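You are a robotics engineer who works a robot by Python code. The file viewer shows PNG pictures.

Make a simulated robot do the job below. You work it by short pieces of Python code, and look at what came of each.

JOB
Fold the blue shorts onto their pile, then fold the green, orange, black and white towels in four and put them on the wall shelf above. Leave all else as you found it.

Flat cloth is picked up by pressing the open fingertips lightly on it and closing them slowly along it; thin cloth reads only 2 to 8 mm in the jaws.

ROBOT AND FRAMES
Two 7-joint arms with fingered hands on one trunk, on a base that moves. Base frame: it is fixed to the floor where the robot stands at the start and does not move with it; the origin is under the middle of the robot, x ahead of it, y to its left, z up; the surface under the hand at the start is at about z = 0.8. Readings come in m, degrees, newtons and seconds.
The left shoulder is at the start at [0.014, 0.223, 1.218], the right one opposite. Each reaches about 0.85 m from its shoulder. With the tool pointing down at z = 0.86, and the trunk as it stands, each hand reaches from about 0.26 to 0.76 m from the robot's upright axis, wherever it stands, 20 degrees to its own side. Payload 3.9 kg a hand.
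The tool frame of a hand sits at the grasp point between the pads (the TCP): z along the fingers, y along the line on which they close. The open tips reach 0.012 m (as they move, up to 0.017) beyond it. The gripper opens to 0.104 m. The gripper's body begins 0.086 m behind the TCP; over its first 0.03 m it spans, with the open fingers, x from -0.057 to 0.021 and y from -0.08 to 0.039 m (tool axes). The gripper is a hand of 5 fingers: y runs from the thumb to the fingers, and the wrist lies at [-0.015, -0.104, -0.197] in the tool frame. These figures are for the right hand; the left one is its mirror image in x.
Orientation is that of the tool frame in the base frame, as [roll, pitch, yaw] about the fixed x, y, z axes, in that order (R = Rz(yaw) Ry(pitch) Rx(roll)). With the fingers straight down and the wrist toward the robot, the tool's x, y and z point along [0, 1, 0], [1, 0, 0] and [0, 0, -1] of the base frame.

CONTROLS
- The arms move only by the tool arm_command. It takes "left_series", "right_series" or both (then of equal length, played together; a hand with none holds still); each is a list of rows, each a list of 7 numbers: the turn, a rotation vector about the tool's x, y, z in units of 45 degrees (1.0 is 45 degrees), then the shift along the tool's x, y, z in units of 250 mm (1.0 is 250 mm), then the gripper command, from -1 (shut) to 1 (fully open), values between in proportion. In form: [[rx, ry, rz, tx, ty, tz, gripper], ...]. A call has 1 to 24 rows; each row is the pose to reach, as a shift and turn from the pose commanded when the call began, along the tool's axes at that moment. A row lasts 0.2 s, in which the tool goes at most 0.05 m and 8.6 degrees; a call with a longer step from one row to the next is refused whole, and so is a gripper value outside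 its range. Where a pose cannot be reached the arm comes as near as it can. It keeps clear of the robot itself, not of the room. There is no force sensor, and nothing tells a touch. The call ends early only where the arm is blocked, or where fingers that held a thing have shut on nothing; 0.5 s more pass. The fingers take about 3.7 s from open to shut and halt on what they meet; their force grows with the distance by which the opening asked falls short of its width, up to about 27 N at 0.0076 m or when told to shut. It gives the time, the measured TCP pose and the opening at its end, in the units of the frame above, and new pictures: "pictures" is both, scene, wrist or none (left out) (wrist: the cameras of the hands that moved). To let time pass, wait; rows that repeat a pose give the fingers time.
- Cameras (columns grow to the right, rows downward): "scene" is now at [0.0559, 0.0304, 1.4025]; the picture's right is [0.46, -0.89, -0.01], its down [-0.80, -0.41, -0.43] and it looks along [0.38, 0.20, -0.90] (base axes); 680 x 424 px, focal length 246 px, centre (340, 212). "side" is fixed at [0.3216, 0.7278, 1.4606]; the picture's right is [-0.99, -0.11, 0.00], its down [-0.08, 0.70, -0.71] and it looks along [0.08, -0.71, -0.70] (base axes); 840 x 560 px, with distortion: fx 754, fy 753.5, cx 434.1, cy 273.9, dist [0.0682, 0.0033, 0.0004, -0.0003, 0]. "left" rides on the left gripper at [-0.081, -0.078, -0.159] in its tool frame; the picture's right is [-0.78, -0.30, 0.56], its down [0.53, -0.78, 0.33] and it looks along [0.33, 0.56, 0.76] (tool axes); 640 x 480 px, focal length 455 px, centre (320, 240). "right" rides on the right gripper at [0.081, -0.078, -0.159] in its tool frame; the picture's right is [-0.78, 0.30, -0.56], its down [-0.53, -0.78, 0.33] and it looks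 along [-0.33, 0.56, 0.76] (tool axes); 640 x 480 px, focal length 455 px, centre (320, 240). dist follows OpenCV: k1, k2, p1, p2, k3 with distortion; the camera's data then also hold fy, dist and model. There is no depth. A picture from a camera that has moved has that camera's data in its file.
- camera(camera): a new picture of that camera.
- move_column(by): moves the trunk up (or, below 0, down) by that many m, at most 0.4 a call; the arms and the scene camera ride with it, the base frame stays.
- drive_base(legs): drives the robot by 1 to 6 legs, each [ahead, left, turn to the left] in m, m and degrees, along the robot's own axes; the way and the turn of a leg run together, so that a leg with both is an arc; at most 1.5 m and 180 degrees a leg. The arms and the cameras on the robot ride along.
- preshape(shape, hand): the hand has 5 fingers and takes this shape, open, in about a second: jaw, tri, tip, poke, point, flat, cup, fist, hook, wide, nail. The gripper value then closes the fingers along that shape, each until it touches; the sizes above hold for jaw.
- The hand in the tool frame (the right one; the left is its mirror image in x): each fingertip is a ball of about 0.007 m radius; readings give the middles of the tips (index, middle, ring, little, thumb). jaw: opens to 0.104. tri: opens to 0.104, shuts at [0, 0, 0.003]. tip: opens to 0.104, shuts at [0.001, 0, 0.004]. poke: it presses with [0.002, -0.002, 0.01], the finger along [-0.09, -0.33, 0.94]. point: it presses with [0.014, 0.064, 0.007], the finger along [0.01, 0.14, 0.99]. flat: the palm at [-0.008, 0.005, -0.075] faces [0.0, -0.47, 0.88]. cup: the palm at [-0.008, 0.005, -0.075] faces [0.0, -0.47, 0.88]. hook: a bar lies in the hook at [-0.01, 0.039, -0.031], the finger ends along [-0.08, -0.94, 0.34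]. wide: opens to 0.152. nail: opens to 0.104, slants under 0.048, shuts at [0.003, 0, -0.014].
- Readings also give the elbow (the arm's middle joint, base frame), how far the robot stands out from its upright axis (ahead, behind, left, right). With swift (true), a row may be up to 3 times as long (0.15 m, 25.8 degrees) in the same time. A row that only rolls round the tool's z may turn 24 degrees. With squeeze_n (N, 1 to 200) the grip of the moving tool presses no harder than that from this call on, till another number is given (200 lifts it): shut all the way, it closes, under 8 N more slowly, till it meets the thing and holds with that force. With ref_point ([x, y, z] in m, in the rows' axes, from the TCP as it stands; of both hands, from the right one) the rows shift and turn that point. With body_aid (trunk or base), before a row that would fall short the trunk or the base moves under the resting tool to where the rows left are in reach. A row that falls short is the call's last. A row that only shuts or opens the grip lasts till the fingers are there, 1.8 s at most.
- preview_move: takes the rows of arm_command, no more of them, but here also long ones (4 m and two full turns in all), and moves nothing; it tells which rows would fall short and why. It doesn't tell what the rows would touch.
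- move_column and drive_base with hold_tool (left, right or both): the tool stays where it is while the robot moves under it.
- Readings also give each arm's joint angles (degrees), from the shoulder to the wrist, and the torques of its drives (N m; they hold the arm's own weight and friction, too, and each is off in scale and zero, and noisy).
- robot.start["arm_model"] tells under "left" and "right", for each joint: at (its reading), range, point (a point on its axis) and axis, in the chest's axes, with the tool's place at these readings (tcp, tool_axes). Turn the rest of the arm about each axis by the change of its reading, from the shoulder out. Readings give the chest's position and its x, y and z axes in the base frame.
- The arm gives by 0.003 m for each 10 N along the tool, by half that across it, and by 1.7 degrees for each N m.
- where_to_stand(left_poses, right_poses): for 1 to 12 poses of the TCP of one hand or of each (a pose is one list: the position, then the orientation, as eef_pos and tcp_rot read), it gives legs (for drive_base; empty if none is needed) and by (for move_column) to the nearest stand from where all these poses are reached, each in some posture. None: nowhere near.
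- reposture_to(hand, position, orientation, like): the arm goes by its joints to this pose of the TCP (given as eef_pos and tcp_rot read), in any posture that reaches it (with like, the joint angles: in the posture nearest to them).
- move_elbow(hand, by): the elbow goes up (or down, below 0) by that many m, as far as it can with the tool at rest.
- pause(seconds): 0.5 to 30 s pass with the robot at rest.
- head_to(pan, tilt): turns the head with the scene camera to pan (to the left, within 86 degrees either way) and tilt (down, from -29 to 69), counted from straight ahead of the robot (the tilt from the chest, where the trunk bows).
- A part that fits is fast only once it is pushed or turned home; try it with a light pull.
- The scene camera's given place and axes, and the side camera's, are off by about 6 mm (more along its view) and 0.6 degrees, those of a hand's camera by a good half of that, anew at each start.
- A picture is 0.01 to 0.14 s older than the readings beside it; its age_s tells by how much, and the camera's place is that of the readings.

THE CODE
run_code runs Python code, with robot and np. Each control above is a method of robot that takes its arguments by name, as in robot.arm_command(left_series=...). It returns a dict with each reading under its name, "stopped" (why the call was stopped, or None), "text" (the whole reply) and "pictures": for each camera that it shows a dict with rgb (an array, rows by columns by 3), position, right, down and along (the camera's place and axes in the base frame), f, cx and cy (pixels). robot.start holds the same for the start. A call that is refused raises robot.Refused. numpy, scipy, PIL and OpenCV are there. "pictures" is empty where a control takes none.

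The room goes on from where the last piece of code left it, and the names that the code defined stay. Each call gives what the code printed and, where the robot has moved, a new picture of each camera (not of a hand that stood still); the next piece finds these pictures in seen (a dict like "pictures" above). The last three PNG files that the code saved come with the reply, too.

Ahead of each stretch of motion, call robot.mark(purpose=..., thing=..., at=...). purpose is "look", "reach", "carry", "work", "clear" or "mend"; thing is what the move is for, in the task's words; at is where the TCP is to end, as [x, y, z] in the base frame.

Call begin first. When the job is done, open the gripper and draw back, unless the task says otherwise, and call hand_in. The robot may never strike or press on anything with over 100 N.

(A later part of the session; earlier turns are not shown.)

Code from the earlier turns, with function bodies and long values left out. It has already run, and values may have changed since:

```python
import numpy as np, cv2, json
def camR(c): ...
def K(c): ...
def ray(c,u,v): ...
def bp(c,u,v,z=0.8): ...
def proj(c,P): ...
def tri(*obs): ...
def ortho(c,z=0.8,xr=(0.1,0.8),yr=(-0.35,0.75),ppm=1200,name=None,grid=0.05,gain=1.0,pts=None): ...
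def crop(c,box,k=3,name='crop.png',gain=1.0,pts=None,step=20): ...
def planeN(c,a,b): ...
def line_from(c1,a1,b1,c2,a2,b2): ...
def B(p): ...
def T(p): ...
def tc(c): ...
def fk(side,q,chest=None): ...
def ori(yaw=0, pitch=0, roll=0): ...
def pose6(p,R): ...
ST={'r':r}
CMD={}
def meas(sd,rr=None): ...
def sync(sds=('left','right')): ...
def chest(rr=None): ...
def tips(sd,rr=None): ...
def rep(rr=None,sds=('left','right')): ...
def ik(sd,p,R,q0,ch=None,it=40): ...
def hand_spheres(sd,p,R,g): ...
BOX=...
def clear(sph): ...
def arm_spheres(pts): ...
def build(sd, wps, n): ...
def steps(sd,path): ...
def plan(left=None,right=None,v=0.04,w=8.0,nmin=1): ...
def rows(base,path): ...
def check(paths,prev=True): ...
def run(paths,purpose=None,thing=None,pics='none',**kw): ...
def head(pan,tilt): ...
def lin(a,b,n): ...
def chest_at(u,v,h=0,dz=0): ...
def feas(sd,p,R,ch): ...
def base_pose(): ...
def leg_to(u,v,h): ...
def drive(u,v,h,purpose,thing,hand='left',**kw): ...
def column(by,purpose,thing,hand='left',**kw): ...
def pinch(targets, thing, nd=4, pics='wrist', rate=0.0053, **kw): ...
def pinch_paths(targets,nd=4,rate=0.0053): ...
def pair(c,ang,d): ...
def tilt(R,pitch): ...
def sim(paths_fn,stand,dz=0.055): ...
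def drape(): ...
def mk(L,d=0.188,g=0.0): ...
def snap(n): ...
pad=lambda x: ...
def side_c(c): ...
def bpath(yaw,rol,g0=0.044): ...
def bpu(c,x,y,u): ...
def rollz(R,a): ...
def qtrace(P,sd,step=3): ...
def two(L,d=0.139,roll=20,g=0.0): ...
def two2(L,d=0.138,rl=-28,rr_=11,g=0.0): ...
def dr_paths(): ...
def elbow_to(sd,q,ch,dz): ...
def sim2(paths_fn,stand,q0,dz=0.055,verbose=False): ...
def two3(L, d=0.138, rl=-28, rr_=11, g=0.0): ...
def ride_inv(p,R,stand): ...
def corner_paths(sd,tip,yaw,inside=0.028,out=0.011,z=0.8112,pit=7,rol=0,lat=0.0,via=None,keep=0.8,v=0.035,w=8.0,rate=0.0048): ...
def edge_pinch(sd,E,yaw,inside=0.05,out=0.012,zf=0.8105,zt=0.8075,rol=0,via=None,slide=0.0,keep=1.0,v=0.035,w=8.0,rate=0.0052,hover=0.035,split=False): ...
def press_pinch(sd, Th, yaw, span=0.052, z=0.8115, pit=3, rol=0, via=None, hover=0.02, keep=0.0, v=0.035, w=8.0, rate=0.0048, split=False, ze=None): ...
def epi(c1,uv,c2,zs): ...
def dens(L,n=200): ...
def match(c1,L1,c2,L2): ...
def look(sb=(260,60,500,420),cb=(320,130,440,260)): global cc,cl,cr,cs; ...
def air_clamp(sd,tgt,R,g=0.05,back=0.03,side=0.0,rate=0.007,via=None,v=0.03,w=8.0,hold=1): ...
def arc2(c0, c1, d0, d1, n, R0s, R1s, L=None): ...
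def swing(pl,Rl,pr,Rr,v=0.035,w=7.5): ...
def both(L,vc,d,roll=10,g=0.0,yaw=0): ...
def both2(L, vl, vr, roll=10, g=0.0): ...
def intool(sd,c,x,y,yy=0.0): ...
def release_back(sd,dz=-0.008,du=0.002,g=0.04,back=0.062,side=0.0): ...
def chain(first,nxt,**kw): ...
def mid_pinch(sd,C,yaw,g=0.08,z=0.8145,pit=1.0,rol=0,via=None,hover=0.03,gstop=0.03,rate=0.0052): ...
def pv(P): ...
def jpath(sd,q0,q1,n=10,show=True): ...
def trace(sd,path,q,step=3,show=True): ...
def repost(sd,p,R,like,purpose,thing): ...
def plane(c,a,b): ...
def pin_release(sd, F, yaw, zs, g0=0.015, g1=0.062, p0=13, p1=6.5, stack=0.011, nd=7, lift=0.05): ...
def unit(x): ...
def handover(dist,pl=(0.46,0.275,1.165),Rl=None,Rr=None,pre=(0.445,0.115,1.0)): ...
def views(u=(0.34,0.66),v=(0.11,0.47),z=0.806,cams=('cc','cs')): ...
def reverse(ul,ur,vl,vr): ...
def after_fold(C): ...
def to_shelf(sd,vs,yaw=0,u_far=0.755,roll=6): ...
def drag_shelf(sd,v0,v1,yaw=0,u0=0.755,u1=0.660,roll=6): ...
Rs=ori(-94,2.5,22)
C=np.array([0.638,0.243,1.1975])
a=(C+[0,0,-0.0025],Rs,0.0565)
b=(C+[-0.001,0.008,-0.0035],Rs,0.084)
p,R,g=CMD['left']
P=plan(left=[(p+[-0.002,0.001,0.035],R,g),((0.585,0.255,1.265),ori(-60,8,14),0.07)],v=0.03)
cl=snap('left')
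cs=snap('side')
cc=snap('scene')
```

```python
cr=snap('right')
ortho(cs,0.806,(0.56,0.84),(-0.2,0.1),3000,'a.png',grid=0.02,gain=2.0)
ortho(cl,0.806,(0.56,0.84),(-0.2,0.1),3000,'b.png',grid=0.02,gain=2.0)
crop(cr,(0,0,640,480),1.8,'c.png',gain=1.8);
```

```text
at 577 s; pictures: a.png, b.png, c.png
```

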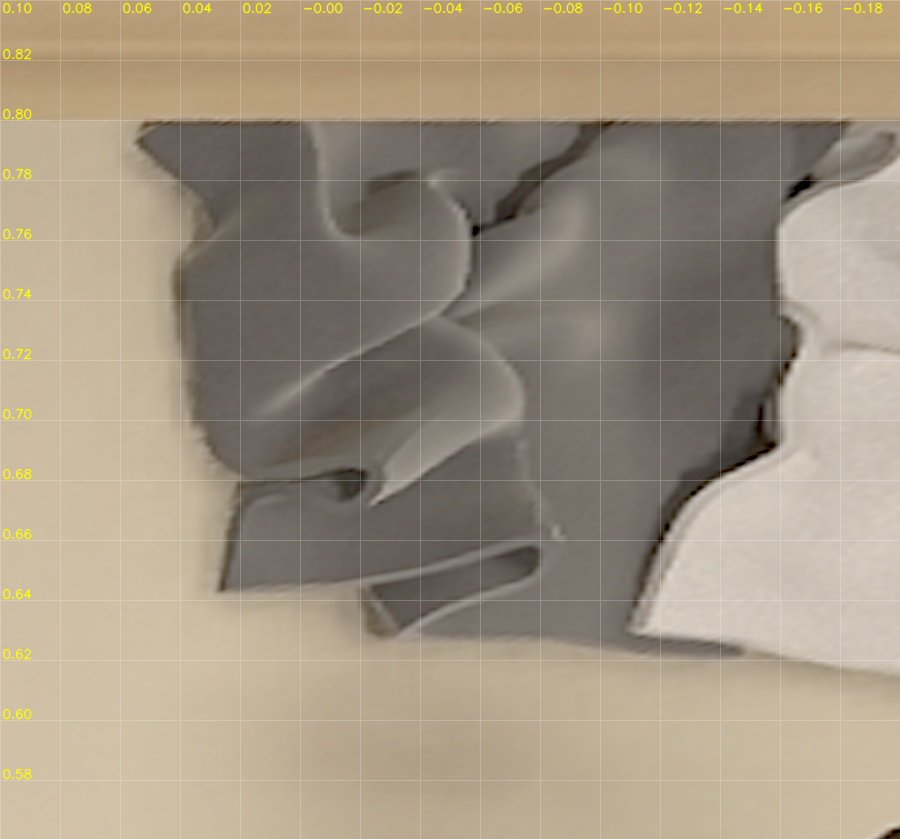

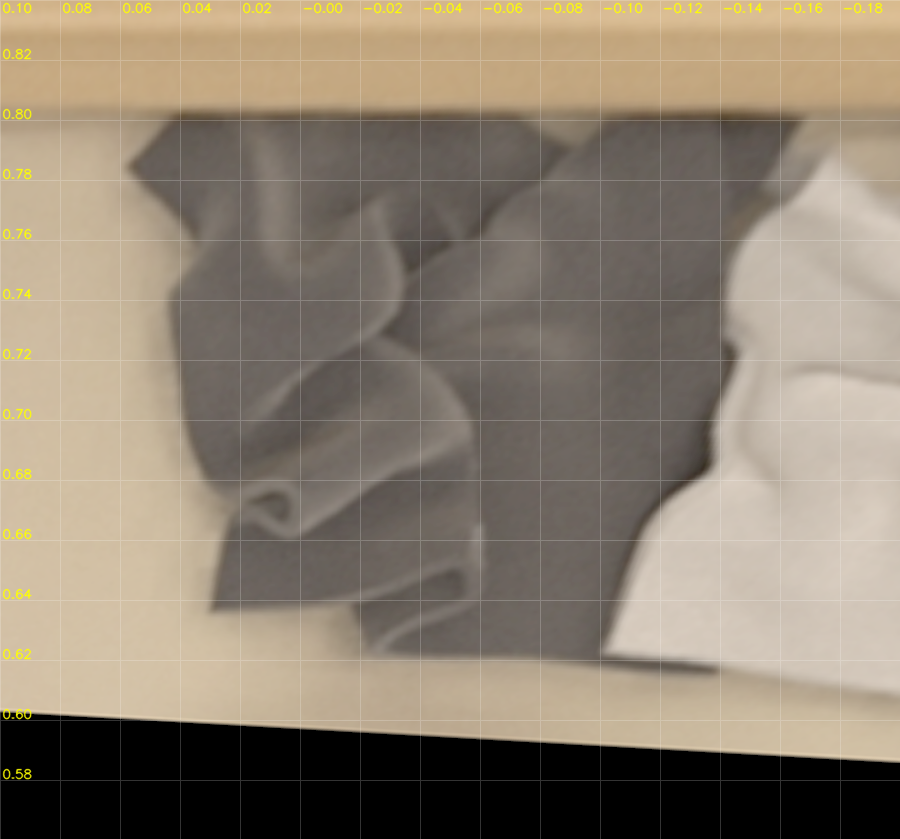

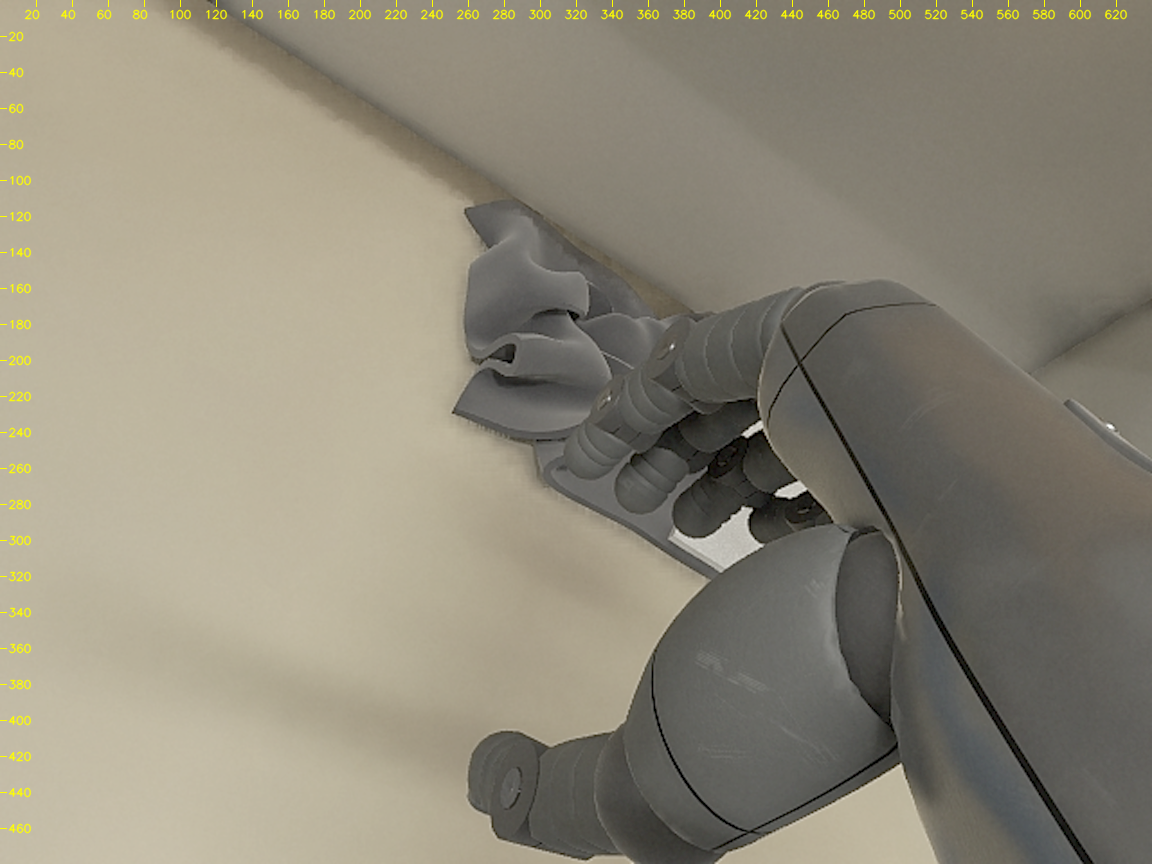

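```python
crop(cs,(140,195,270,300),7,'a.png',gain=2.2,step=10)
crop(cl,(490,130,630,260),7,'b.png',gain=2.2,step=10)
crop(cr,(240,130,360,280),6,'c.png',gain=1.6,step=10);
```

```text
at 577 s; pictures: a.png, b.png, c.png
```

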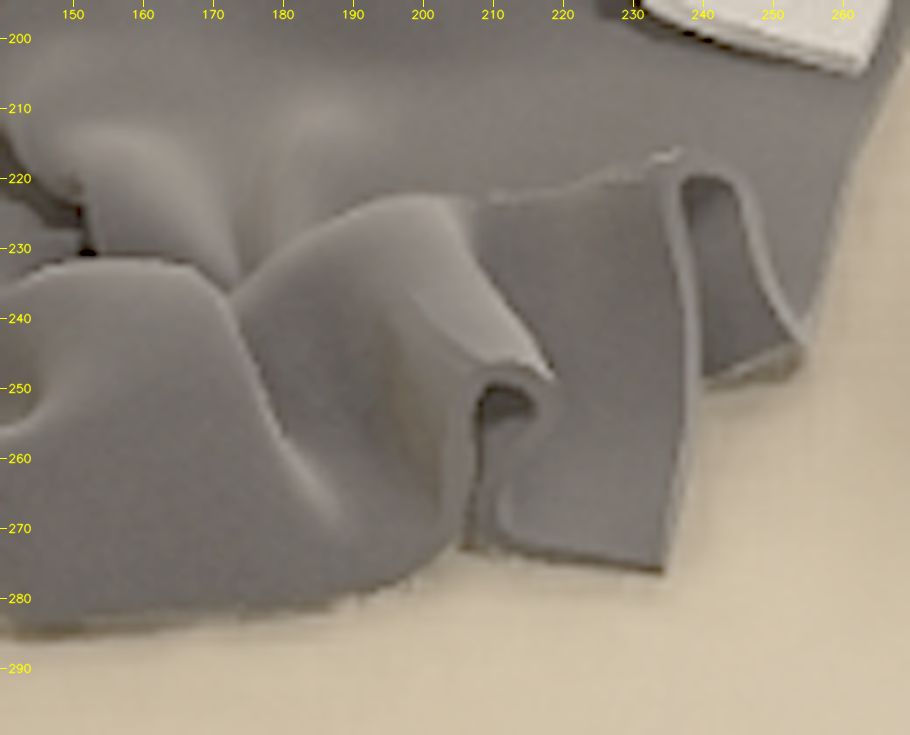

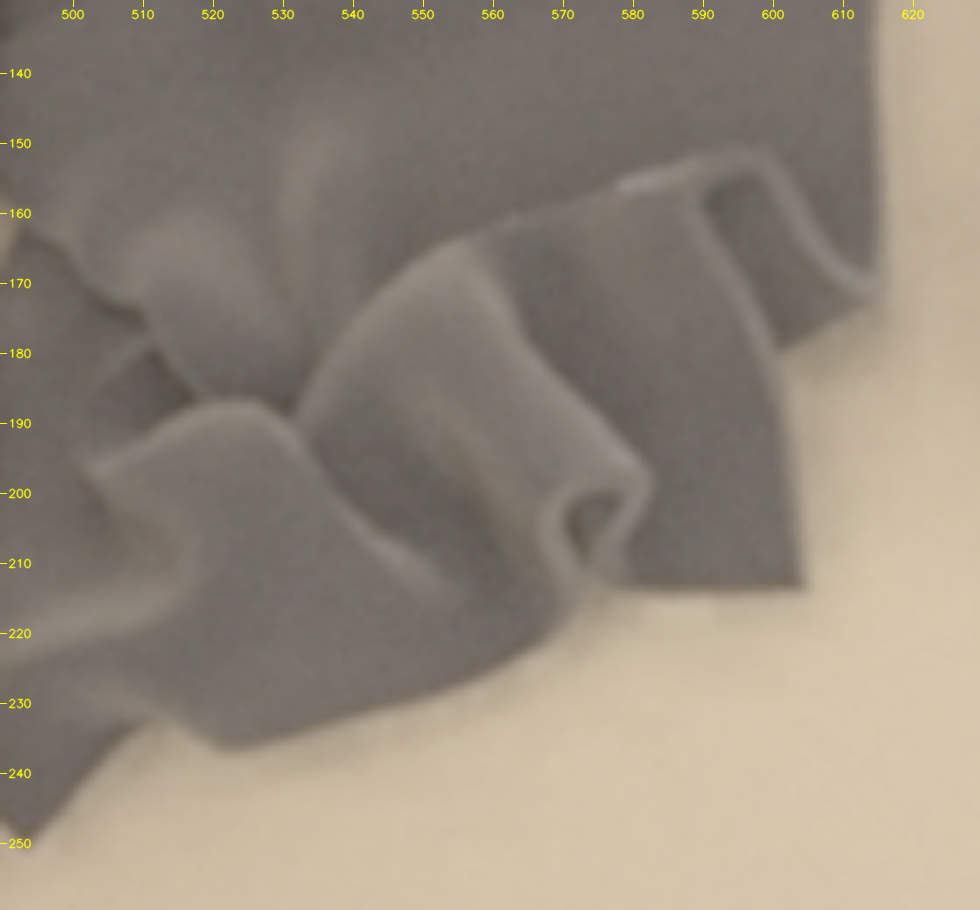

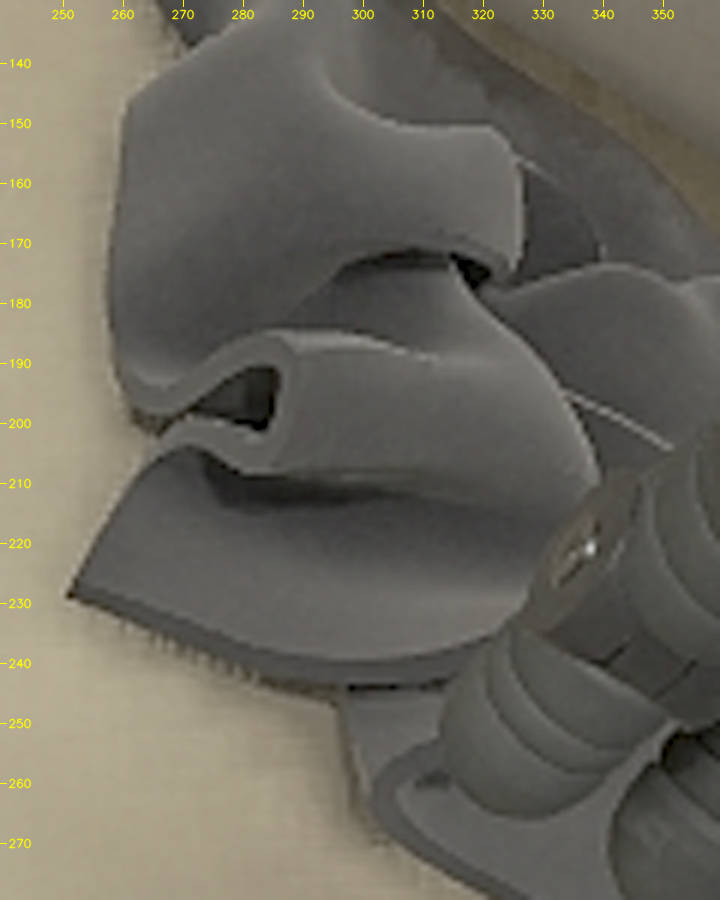

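```python
print('K1',tri((cs,234,276),(cl,604.5,213.5),(cr,251,228.5)))
print('loop front',tri((cs,217.5,250),(cl,581.5,199),(cr,284.5,206)))
print('loop top',tri((cs,208,249),(cl,570,201.5),(cr,284.5,188)))
print('loop base front',tri((cs,210,269),(cl,577,211),(cr,271,201)))
print('loop base back',tri((cs,203,273),(cl,568,219),(cr,264,196.5)))
print('ridge right',tri((cs,201,223),(cl,556,164),(cr,334,200)))
print('S top',tri((cs,240,218.5),(cl,594,152)))
print('K2',tri((cs,100,293),(cl,493,250),(cr,258,116)))
print(BOX)
```

```text
K1 (array([0.6401, 0.0266, 0.8029]), [0.0045, 0.0029, 0.0018])
loop front (array([0.656 , 0.0125, 0.8317]), [0.0061, 0.0045, 0.0022])
loop top (array([0.6649, 0.0193, 0.8413]), [0.0046, 0.0032, 0.0015])
loop base front (array([0.6691, 0.0209, 0.8129]), [0.0028, 0.0037, 0.0017])
loop base back (array([0.6791, 0.0263, 0.808 ]), [0.0029, 0.0029, 0.0019])
ridge right (array([ 0.6834, -0.0332,  0.8408]), [0.0046, 0.0061, 0.0024])
S top (array([ 0.637 , -0.0396,  0.841 ]), [0.0042, 0.0042])
K2 (array([0.7904, 0.0557, 0.8048]), [0.005, 0.0039, 0.0013])
{'table': ([0.14, -0.35, 0.75], [0.84, 2, 0.8]), 'shelf': ([0.59, -0.35, 1.14], [0.85, 0.57, 1.172]), 'back': ([0.838, -1, 0], [1, 2, 2]), 'wall': ([-2, -1, 0], [1, -0.343, 2]), 'pile': ([0.15, -0.33, 0.8], [0.42, -0.015, 0.885]), 'cam': ([0.33, 0.62, 1.4], [0.47, 0.76, 1.53])}
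at 577 s; pictures: none, as the robot has not moved
```

```python
def pad(P,n): return P+[P[-1]]*(n-len(P))
yw=17;d_=np.array([np.cos(np.radians(yw)),np.sin(np.radians(yw))])
Th=np.array([0.673,0.004])-d_*0.032
P1,P3=press_pinch('right',Th,yw,span=0.064,z=0.818,pit=4,rol=-2,hover=0.045,rate=0.0055,via=[((0.58,0.02,0.915),ori(6,9,1),0.055)],split=True)
PR=P1+P3[:-1]
WL=[((0.50,0.32,1.235),ori(-35,14,-4),0.064),((0.45,0.41,1.12),ori(-8,14,-35),0.056),((0.43,0.38,1.02),ori(5,8,-62),0.05)]
PL=plan(left=WL,v=0.04,nmin=len(PR))['left']
n=max(len(PL),len(PR));print(len(P1),len(P3),len(PL))
P={'right':pad(PR,n),'left':pad(PL,n)}
check(P)
q=ST['r']['left_joint angles']
for p,R,g in P['left'][::2]:
    q,e=ik('left',p,R,q);print(q.round(0),round(e,4))
```

```text
8 14 21
right 21 rows ikerr 0.0002 q [ 60.   8. -52.  18.  61. -30. -18.] elbow [ 0.281 -0.054  1.12 ] {'table': (0.051, 'f'), 'shelf': (0.029, 'wrist'), 'wall': (0.064, 'elbow')}
left 21 rows ikerr 0.0003 q [  0.  27.   5. 113.  74. -53.  23.] elbow [0.015 0.571 0.984] {'cam': (0.071, 'wrist')}
hand-hand (np.float64(0.2599965253210459), 'f', 'cam')
preview: every row is in reach
left fingertips at the last pose, as now bent (base frame): [[0.424, 0.428, 1.029], [0.424, 0.437, 1.015], [0.424, 0.448, 1.003], [0.423, 0.468, 0.996], [0.341, 0.415, 1.013]]
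right fingertips at the last pose, as now bent (base frame): [[0.702, 0.104, 0.815], [0.707, 0.088, 0.815], [0.715, 0.073, 0.82], [0.721, 0.061, 0.832], [0.633, 0.067, 0.811]]
[ 81.  17. -38.  77.  63. -86. -16.] 0.0002
[ 77.  21. -36.  85.  63. -88.  -7.] 0.0
[ 72.  25. -33.  95.  63. -89.   3.] 0.0
[ 66.  30. -29. 103.  62. -90.  13.] 0.0
[ 57.  36. -22. 110.  65. -87.  20.] 0.0001
[ 42.  41. -13. 114.  67. -80.  24.] 0.0
[ 28.  43.  -4. 116.  69. -73.  27.] 0.0
[ 17.  40.   1. 117.  70. -66.  28.] 0.0002
[  8.  36.   4. 116.  72. -60.  26.] 0.0001
[  3.  32.   5. 114.  74. -56.  25.] 0.0
[  0.  28.   5. 113.  75. -52.  23.] 0.0
at 577 s; pictures: scene, side
```

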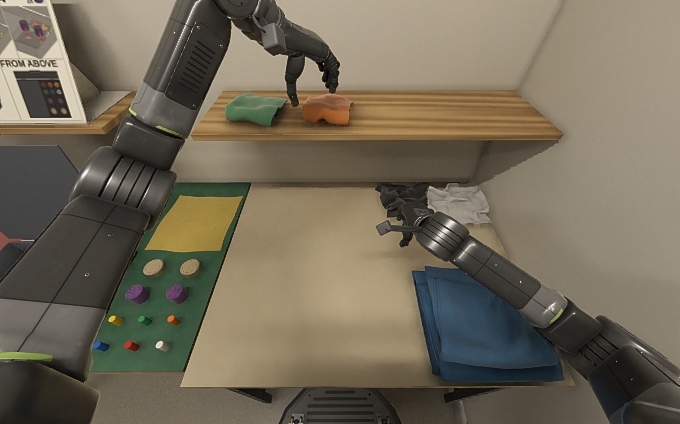

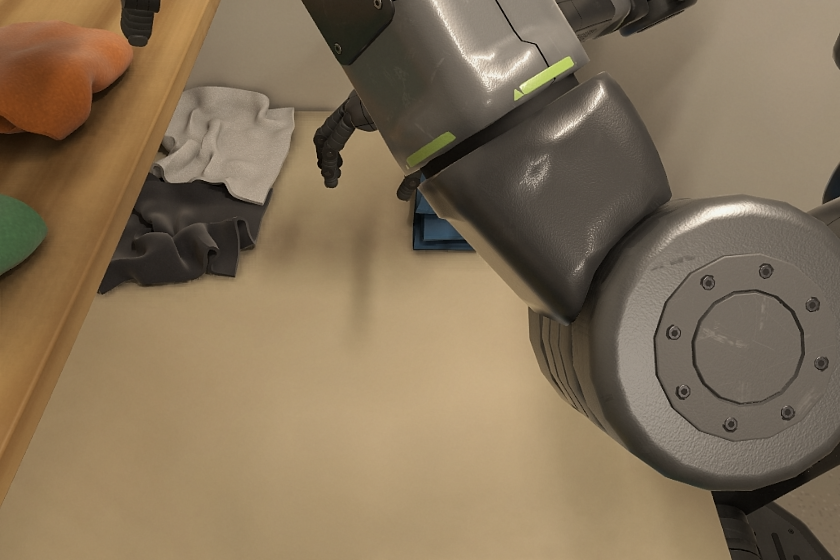

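```python
P1,P3=press_pinch('right',Th,yw,span=0.064,z=0.8195,pit=8,rol=-2,hover=0.045,rate=0.0055,via=[((0.58,0.02,0.915),ori(6,10,1),0.055)],split=True,ze=0.818)
PR=P1+P3[:-1];n=max(len(PL),len(PR))
P={'right':pad(PR,n),'left':pad(PL,n)}
check(P,prev=False)
run(P,'reach','black towel',main='right',squeeze_n=12)
rep();print(tips('right').round(4))
look(sb=(100,120,340,320),cb=(350,160,450,240))
crop(cr,(200,80,560,400),2.8,'b.png',gain=1.7);
```

```text
right 21 rows ikerr 0.0002 q [ 56.  13. -55.  28.  58. -27. -11.] elbow [ 0.268 -0.08   1.104] {'table': (0.052, 'f'), 'shelf': (0.04, 'wrist'), 'wall': (0.064, 'elbow')}
left 21 rows ikerr 0.0003 q [  0.  27.   5. 113.  74. -53.  23.] elbow [0.015 0.571 0.984] {'cam': (0.071, 'wrist')}
hand-hand (np.float64(0.2617757032755146), 'f', 'cam')
t 582.8 stopped None base [-0.0154  0.1982] 0.2 chest [-0.0462  0.2006  1.2751]
  left p [0.429  0.3792 1.0201] err [-0.001  -0.0008  0.0001] rot err 0.3 gap 0.0503 elbow [0.0131 0.5744 0.985 ]
    q [0.2, 27.3, 4.6, 113.2, 73.6, -52.5, 23.8] tq [10.83, 7.03, 3.73, 7.56, 0.59, 1.36, 0.0]
  right p [0.6739 0.0057 0.8181] err [0.0009 0.0017 0.0001] rot err 0.3 gap 0.0098 elbow [ 0.2669 -0.0766  1.104 ]
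    q [55.9, 12.2, -53.5, 27.2, 57.1, -27.2, -11.5] tq [14.95, 0.95, 2.38, 3.15, -0.05, 0.17, -0.04]
[[ 0.6849  0.0151  0.8162]
 [ 0.6891 -0.0015  0.8156]
 [ 0.6904 -0.0185  0.8192]
 [ 0.6926 -0.0319  0.8329]
 [ 0.6674  0.0051  0.816 ]]
at 583 s; pictures: scene, right, left, side, a.png, c.png, b.png
```

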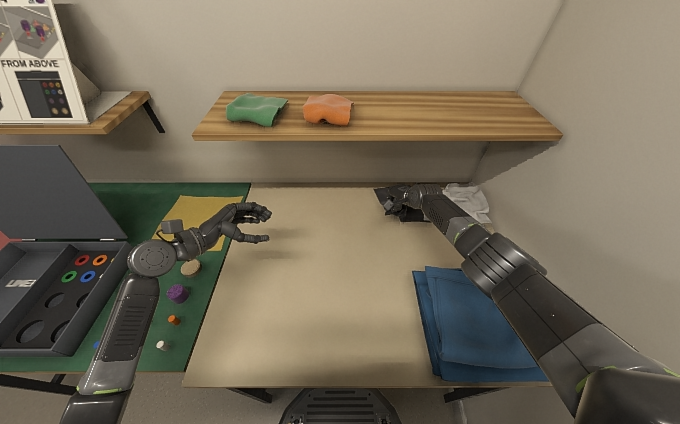

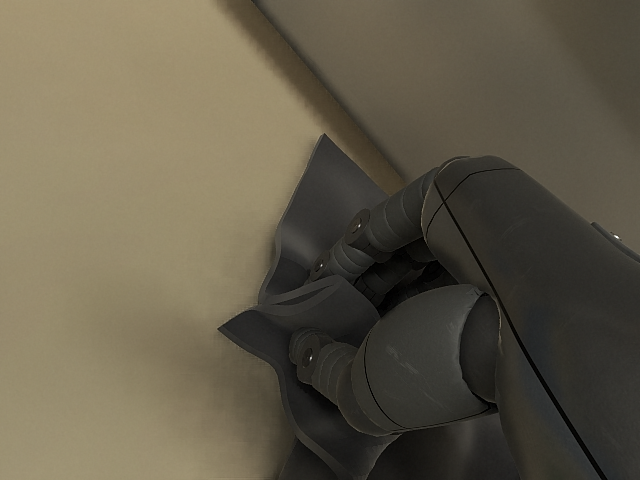

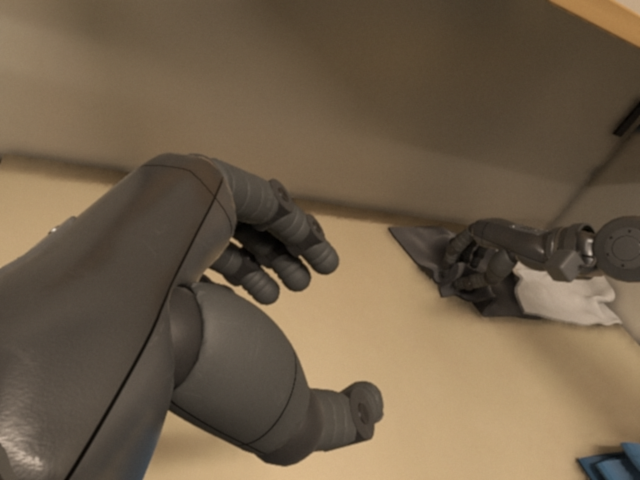

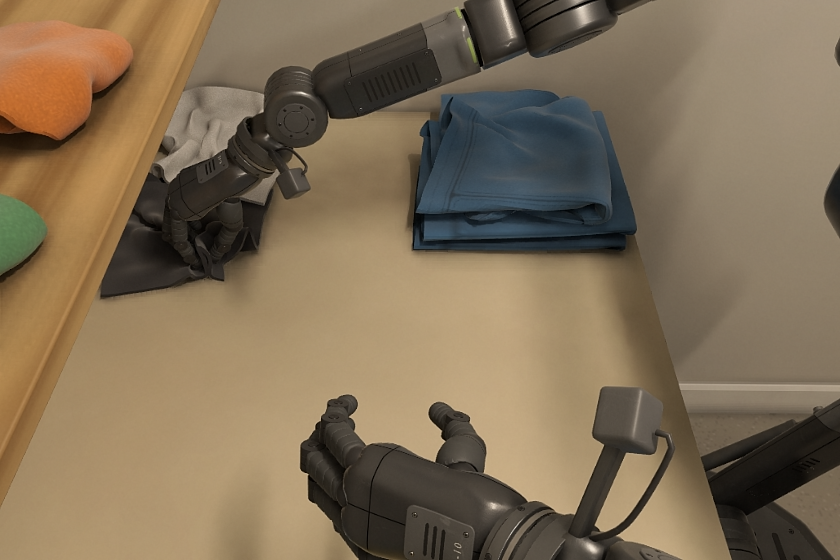

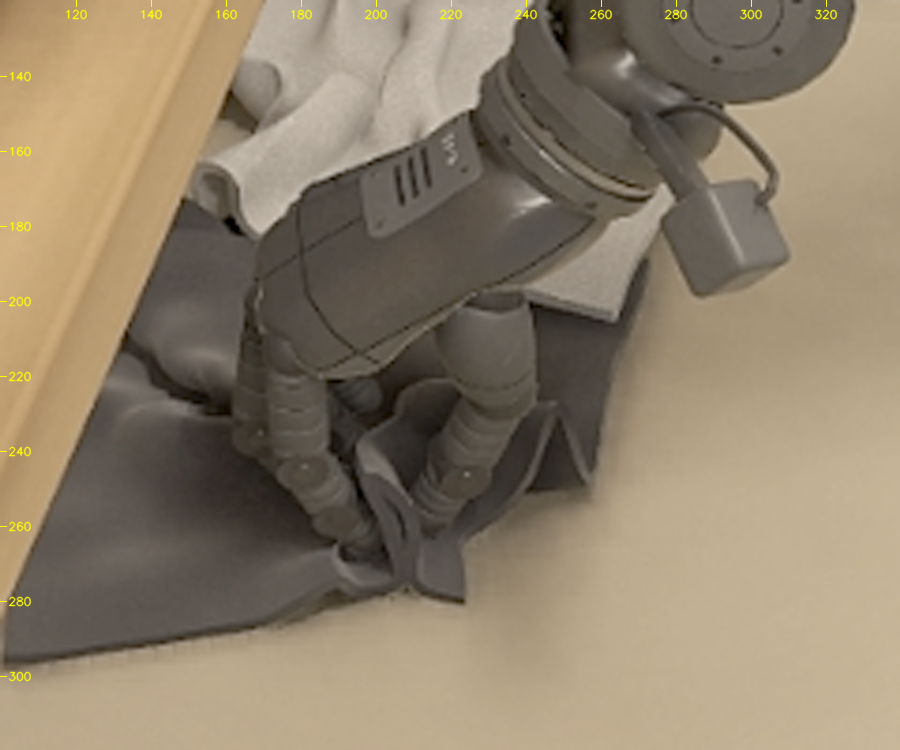

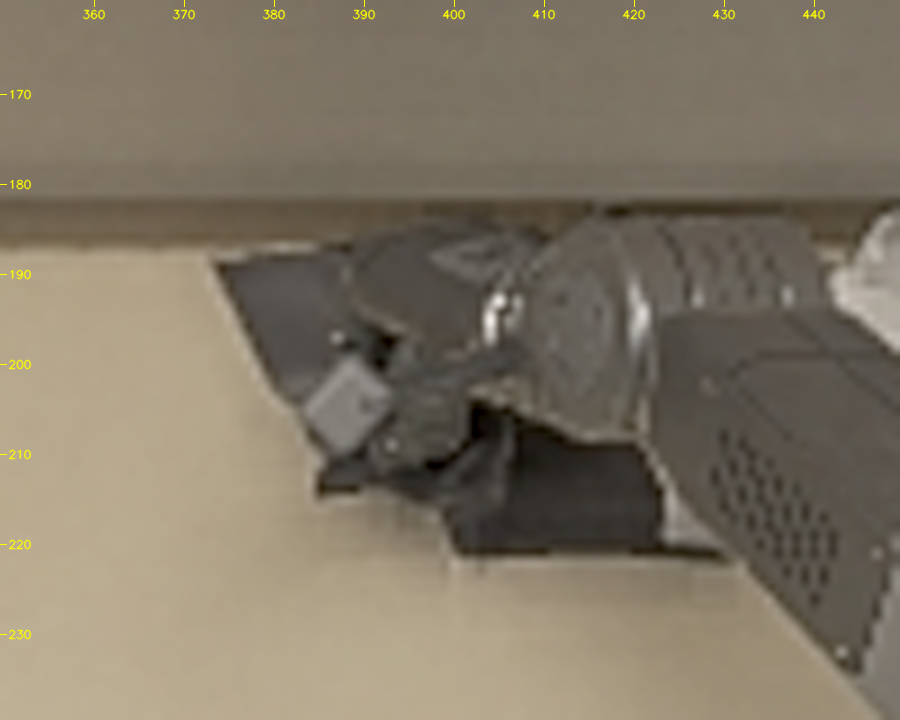

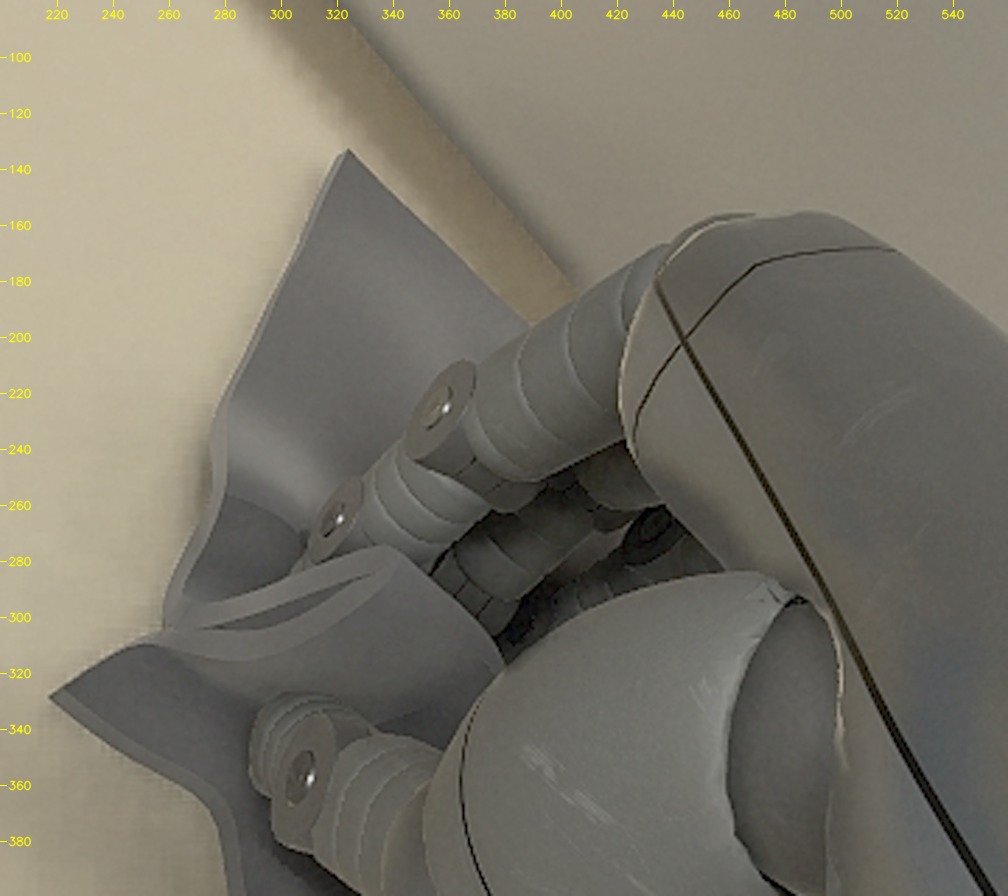

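```python
P=plan(right=[((0.655,0.035,0.85),ori(19,8,4),0.0),((0.60,0.10,0.895),ori(24,8,12),0.0),((0.54,0.15,0.95),ori(30,8,16),0.0)],v=0.028)
check(P,prev=False)
run(P,'carry','black towel')
rep(sds=('right',))
look(sb=(100,60,420,400),cb=(320,150,500,260))
crop(cl,(300,100,640,400),2.8,'b.png',gain=1.7);
```

```text
right 12 rows ikerr 0.0003 q [ 48.  27. -52.  83.  58. -52.  13.] elbow [ 0.224 -0.158  1.086] {'table': (0.061, 'f'), 'shelf': (0.049, 'wrist')}
t 586.0 stopped None base [-0.0154  0.1982] 0.2 chest [-0.0463  0.2003  1.2745]
  right p [0.5406 0.1507 0.9489] err [ 0.0006  0.0007 -0.0011] rot err 0.4 gap 0.0077 elbow [ 0.224  -0.1592  1.087 ]
    q [48.5, 27.3, -52.4, 83.3, 58.4, -51.2, 13.5] tq [14.63, 1.75, 6.26, 4.51, 0.14, 1.02, -0.07]
at 586 s; pictures: scene, right, side, a.png, c.png, b.png
```

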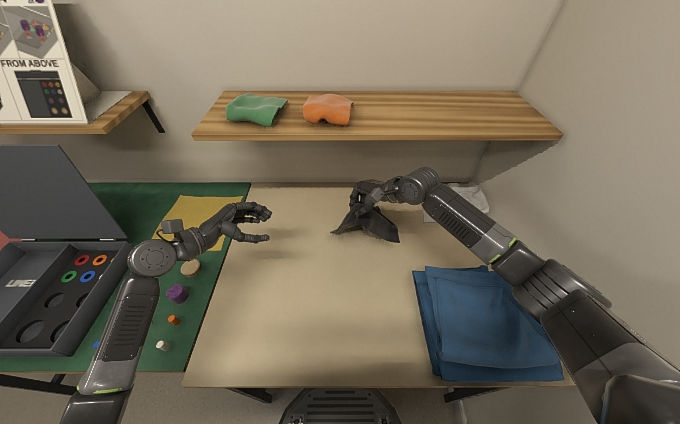

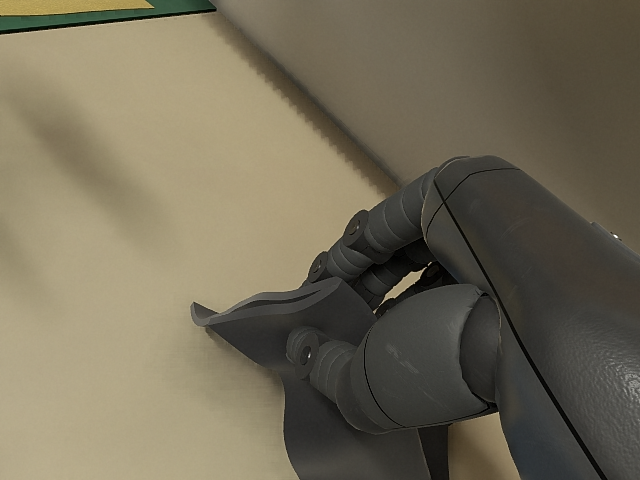

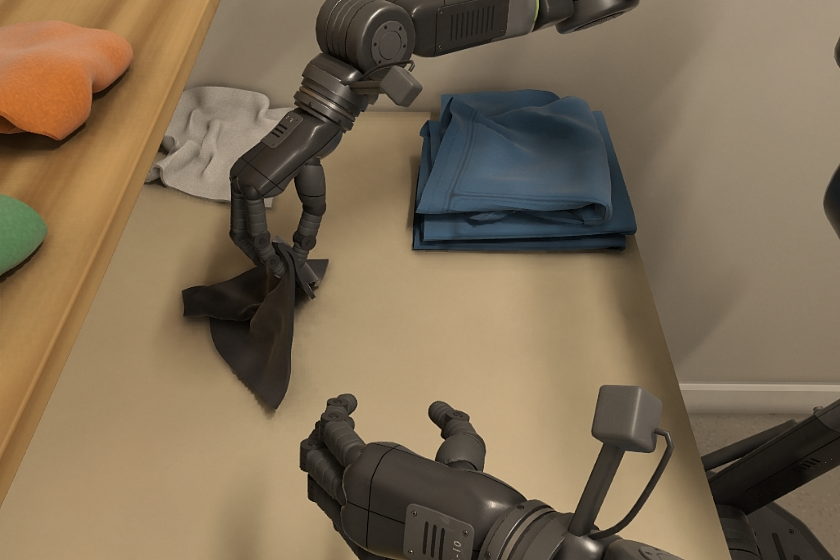

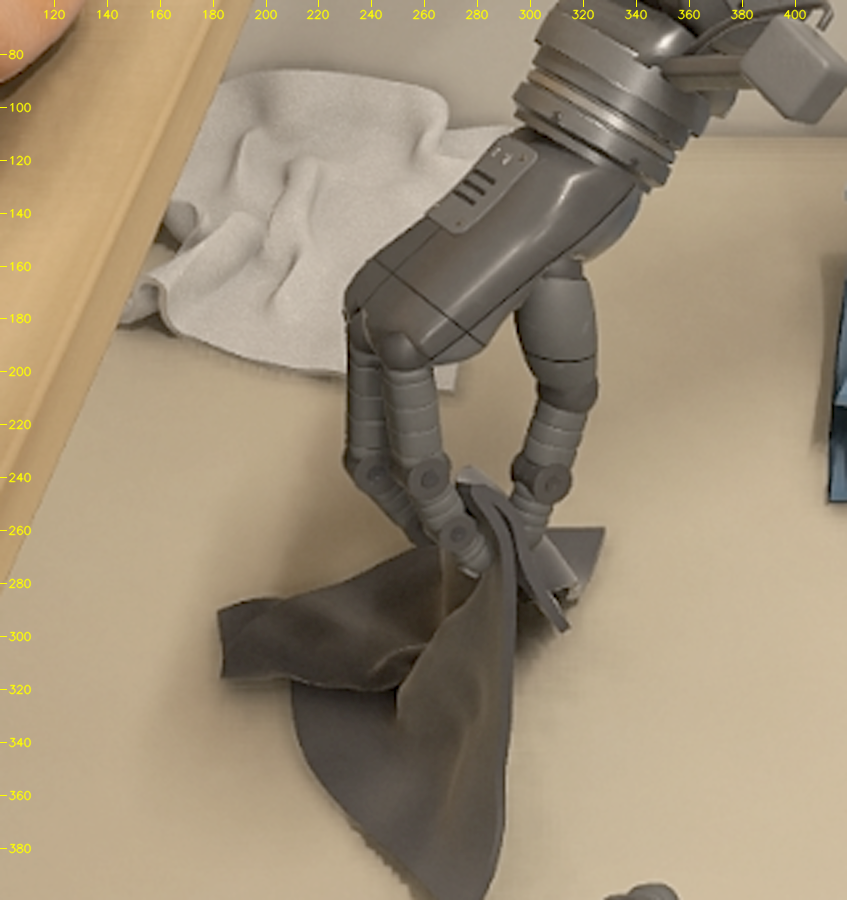

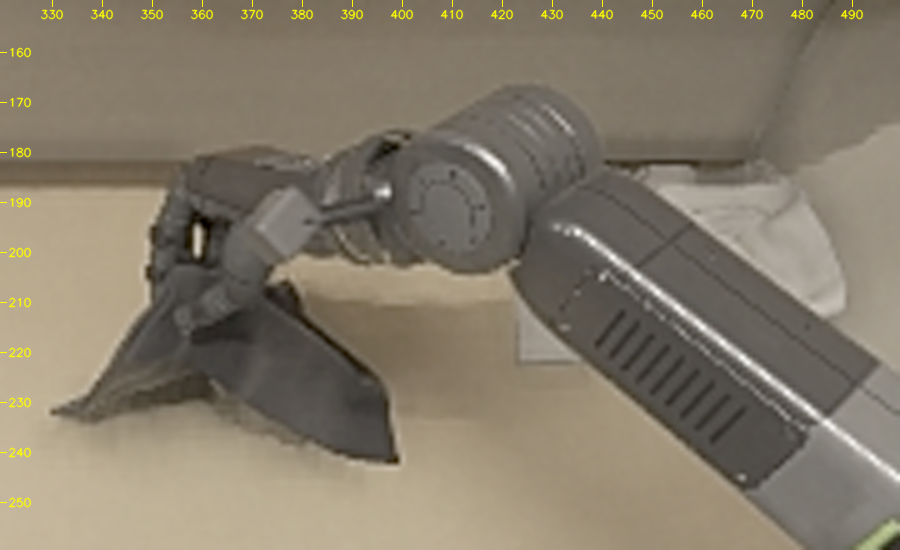

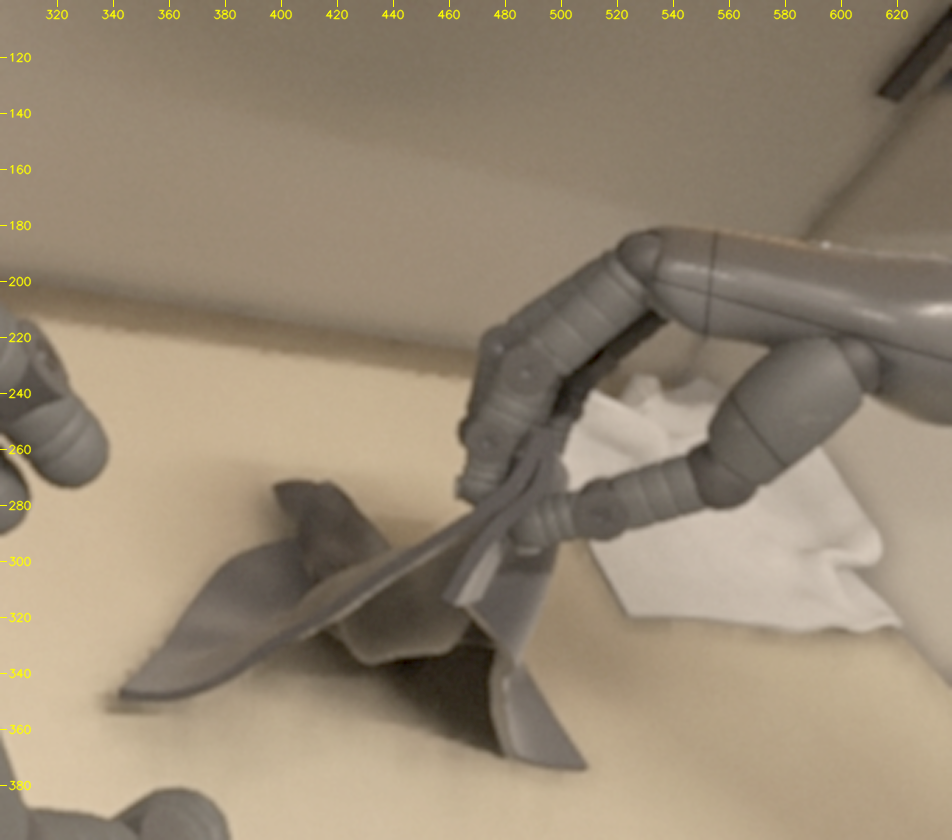

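```python
P=plan(right=[((0.485,0.165,1.03),ori(42,8,20),0.0),((0.45,0.165,1.135),ori(56,8,24),0.0)],v=0.032)
check(P,prev=False)
run(P,'carry','black towel')
rep(sds=('right',))
look(sb=(200,60,520,420),cb=(270,130,420,260))
crop(cl,(260,60,640,420),2.5,'b.png',gain=1.7);
```

```text
right 8 rows ikerr 0.0000 q [ 63.  30. -45.  92.  92. -76.   1.] elbow [ 0.257 -0.176  1.156] {'shelf': (0.049, 'knuckle')}
t 588.0 stopped None base [-0.0154  0.1982] 0.2 chest [-0.0461  0.2004  1.2755]
  right p [0.4511 0.1638 1.1341] err [ 0.0011 -0.0012 -0.0009] rot err 0.2 gap 0.0076 elbow [ 0.2561 -0.1771  1.156 ]
    q [62.7, 30.5, -45.2, 92.5, 91.7, -75.5, 0.5] tq [15.08, 1.02, 6.4, 3.06, 0.51, 0.78, -0.01]
at 588 s; pictures: scene, right, side, a.png, c.png, b.png
```

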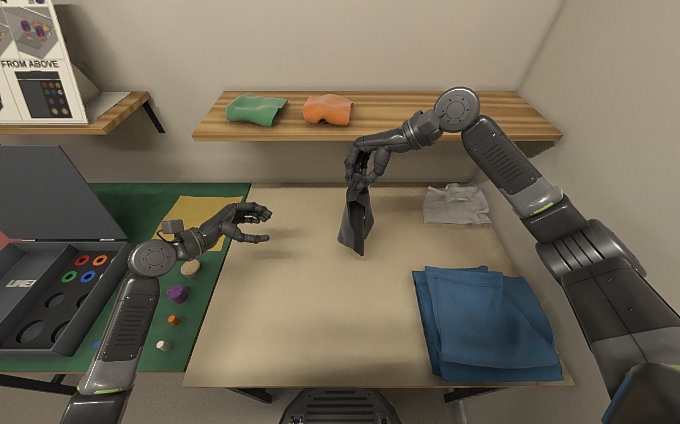

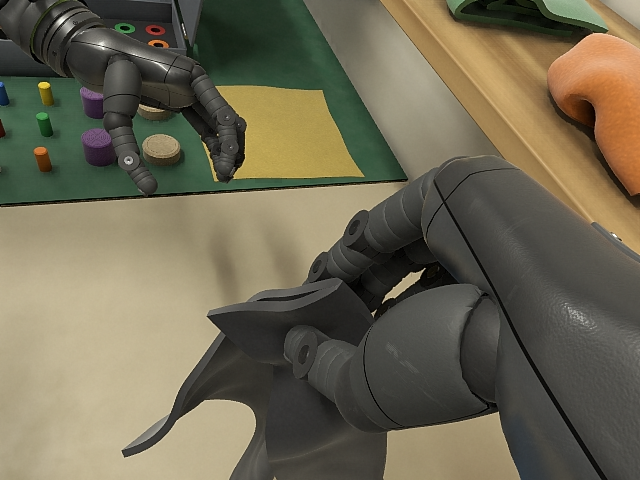

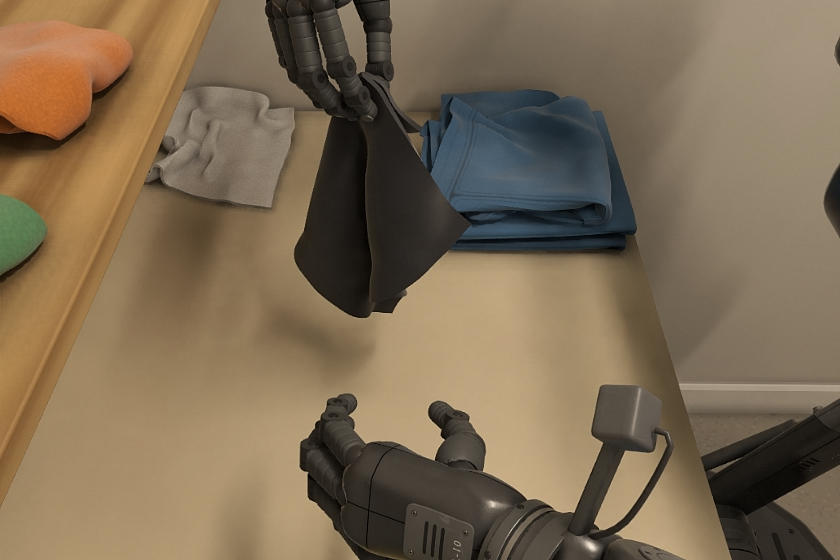

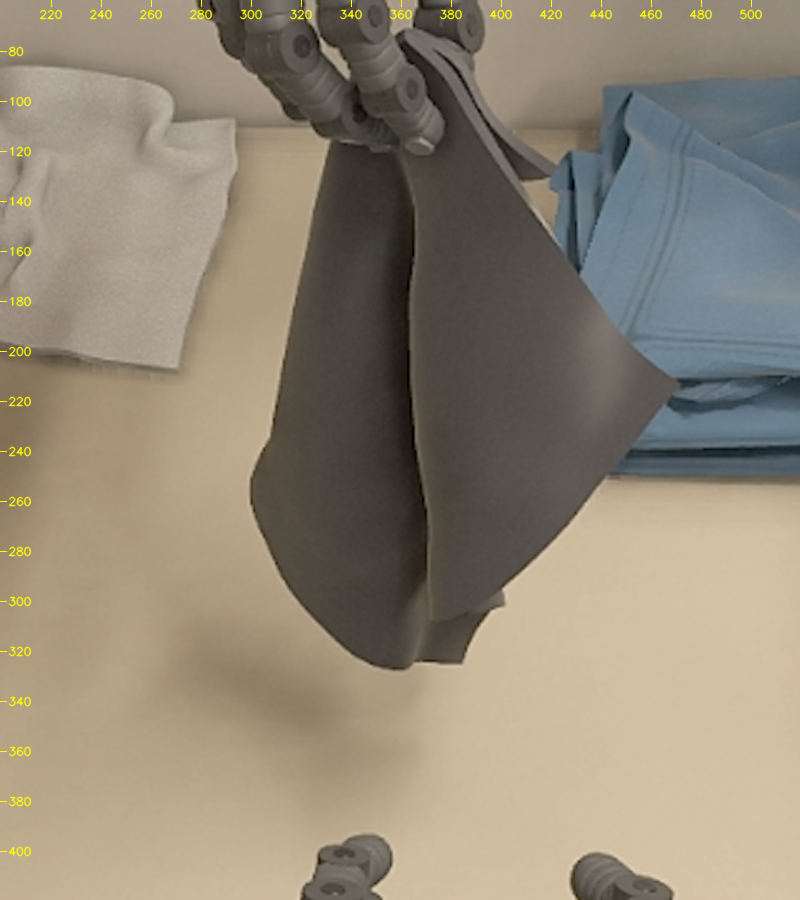

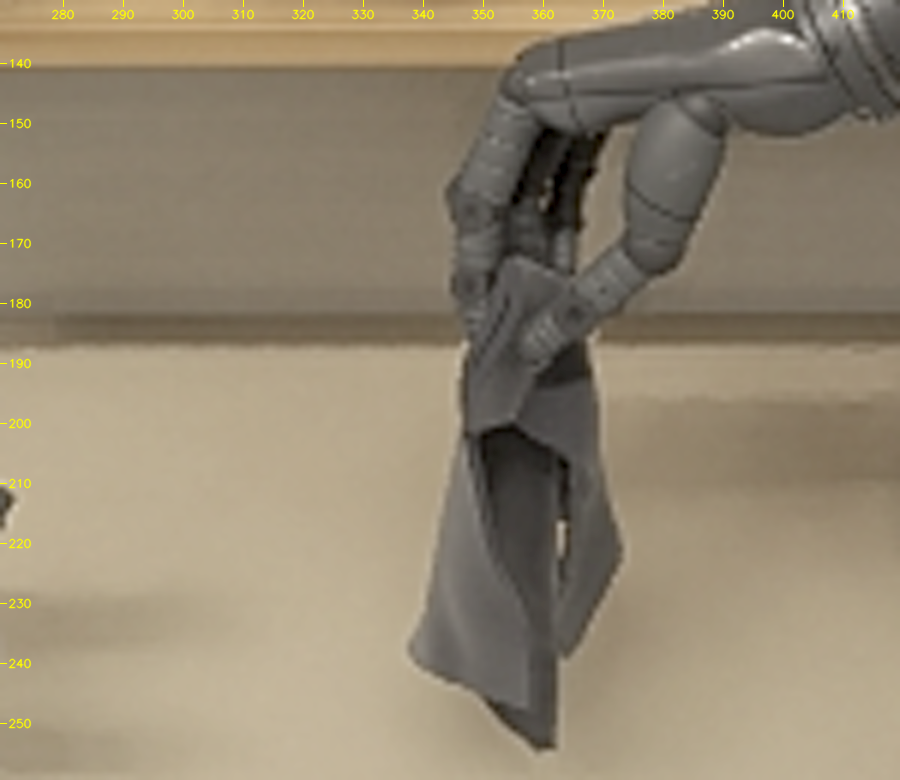

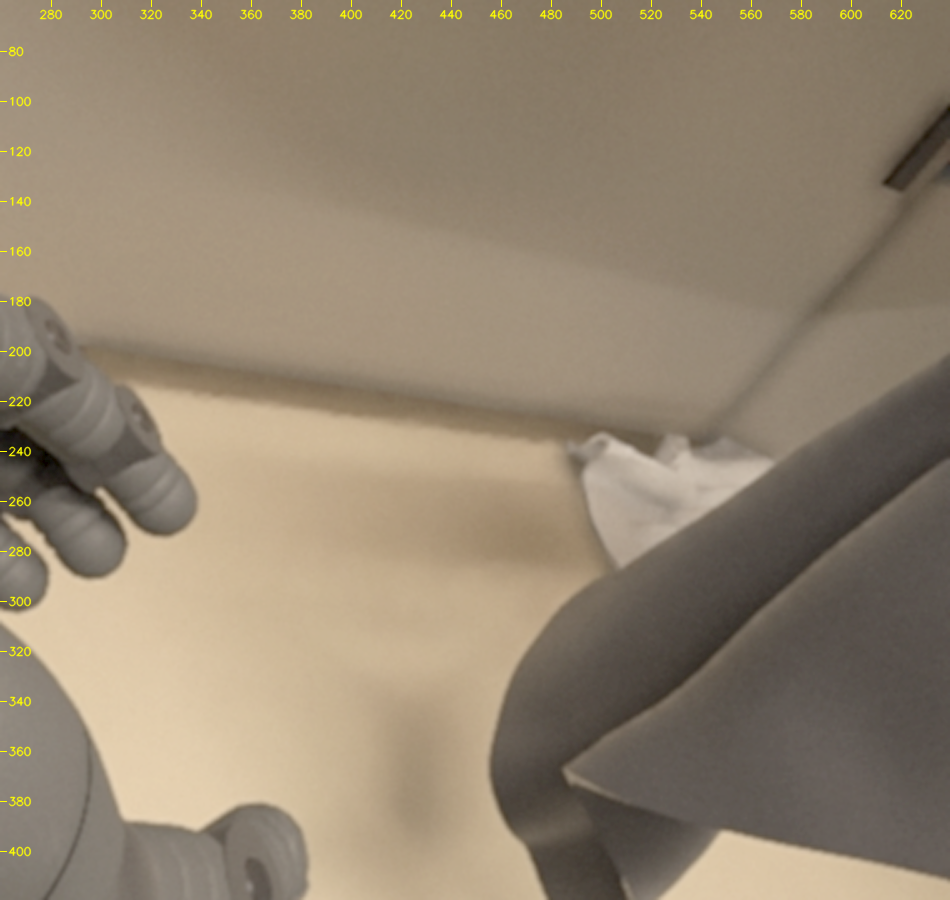

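```python
K2,e=tri((cs,470,213),(cr,123,454),(cc,357.5,247));print(K2,e,np.linalg.norm(K2-CMD['right'][0]))
print(tri((cs,470,213),(cr,123,454)))
print('bottom of flap',tri((cs,373,307),(cl,486,367),(cc,338,238)))
E=match(cs,[(448,193),(430,168),(405,135)],cr,[(123,454),(160,425),(180,392),(200,360),(225,330)])
E2=match(cs,[(450,243),(425,272),(400,294)],cc,[(357.5,247),(350,244.5),(343,241),(338,238)])
crop(cr,(430,0,640,220),4.5,'b.png',gain=1.5);
```

```text
[0.367  0.1622 1.0201] [0.0005, 0.0006, 0.0007] 0.14177041299227425
(array([0.3669, 0.1626, 1.02  ]), [0.0004, 0.0004])
bottom of flap (array([0.4543, 0.2045, 0.9406]), [0.0031, 0.0023, 0.004])
(448, 193) (array([0.3877, 0.1665, 1.0462]), [0.0001, 0.0001])
(430, 168) (array([0.4032, 0.1748, 1.0795]), [0.0001, 0.0001])
(405, 135) (array([0.4203, 0.1777, 1.1138]), [0.0028, 0.0028])
(450, 243) (array([0.3869, 0.1934, 1.0127]), [0.0012, 0.0012])
(425, 272) (array([0.4101, 0.1928, 0.9776]), [0.0024, 0.0024])
(400, 294) (array([0.4331, 0.193 , 0.9478]), [0.0013, 0.0013])
at 588 s; pictures: b.png
```

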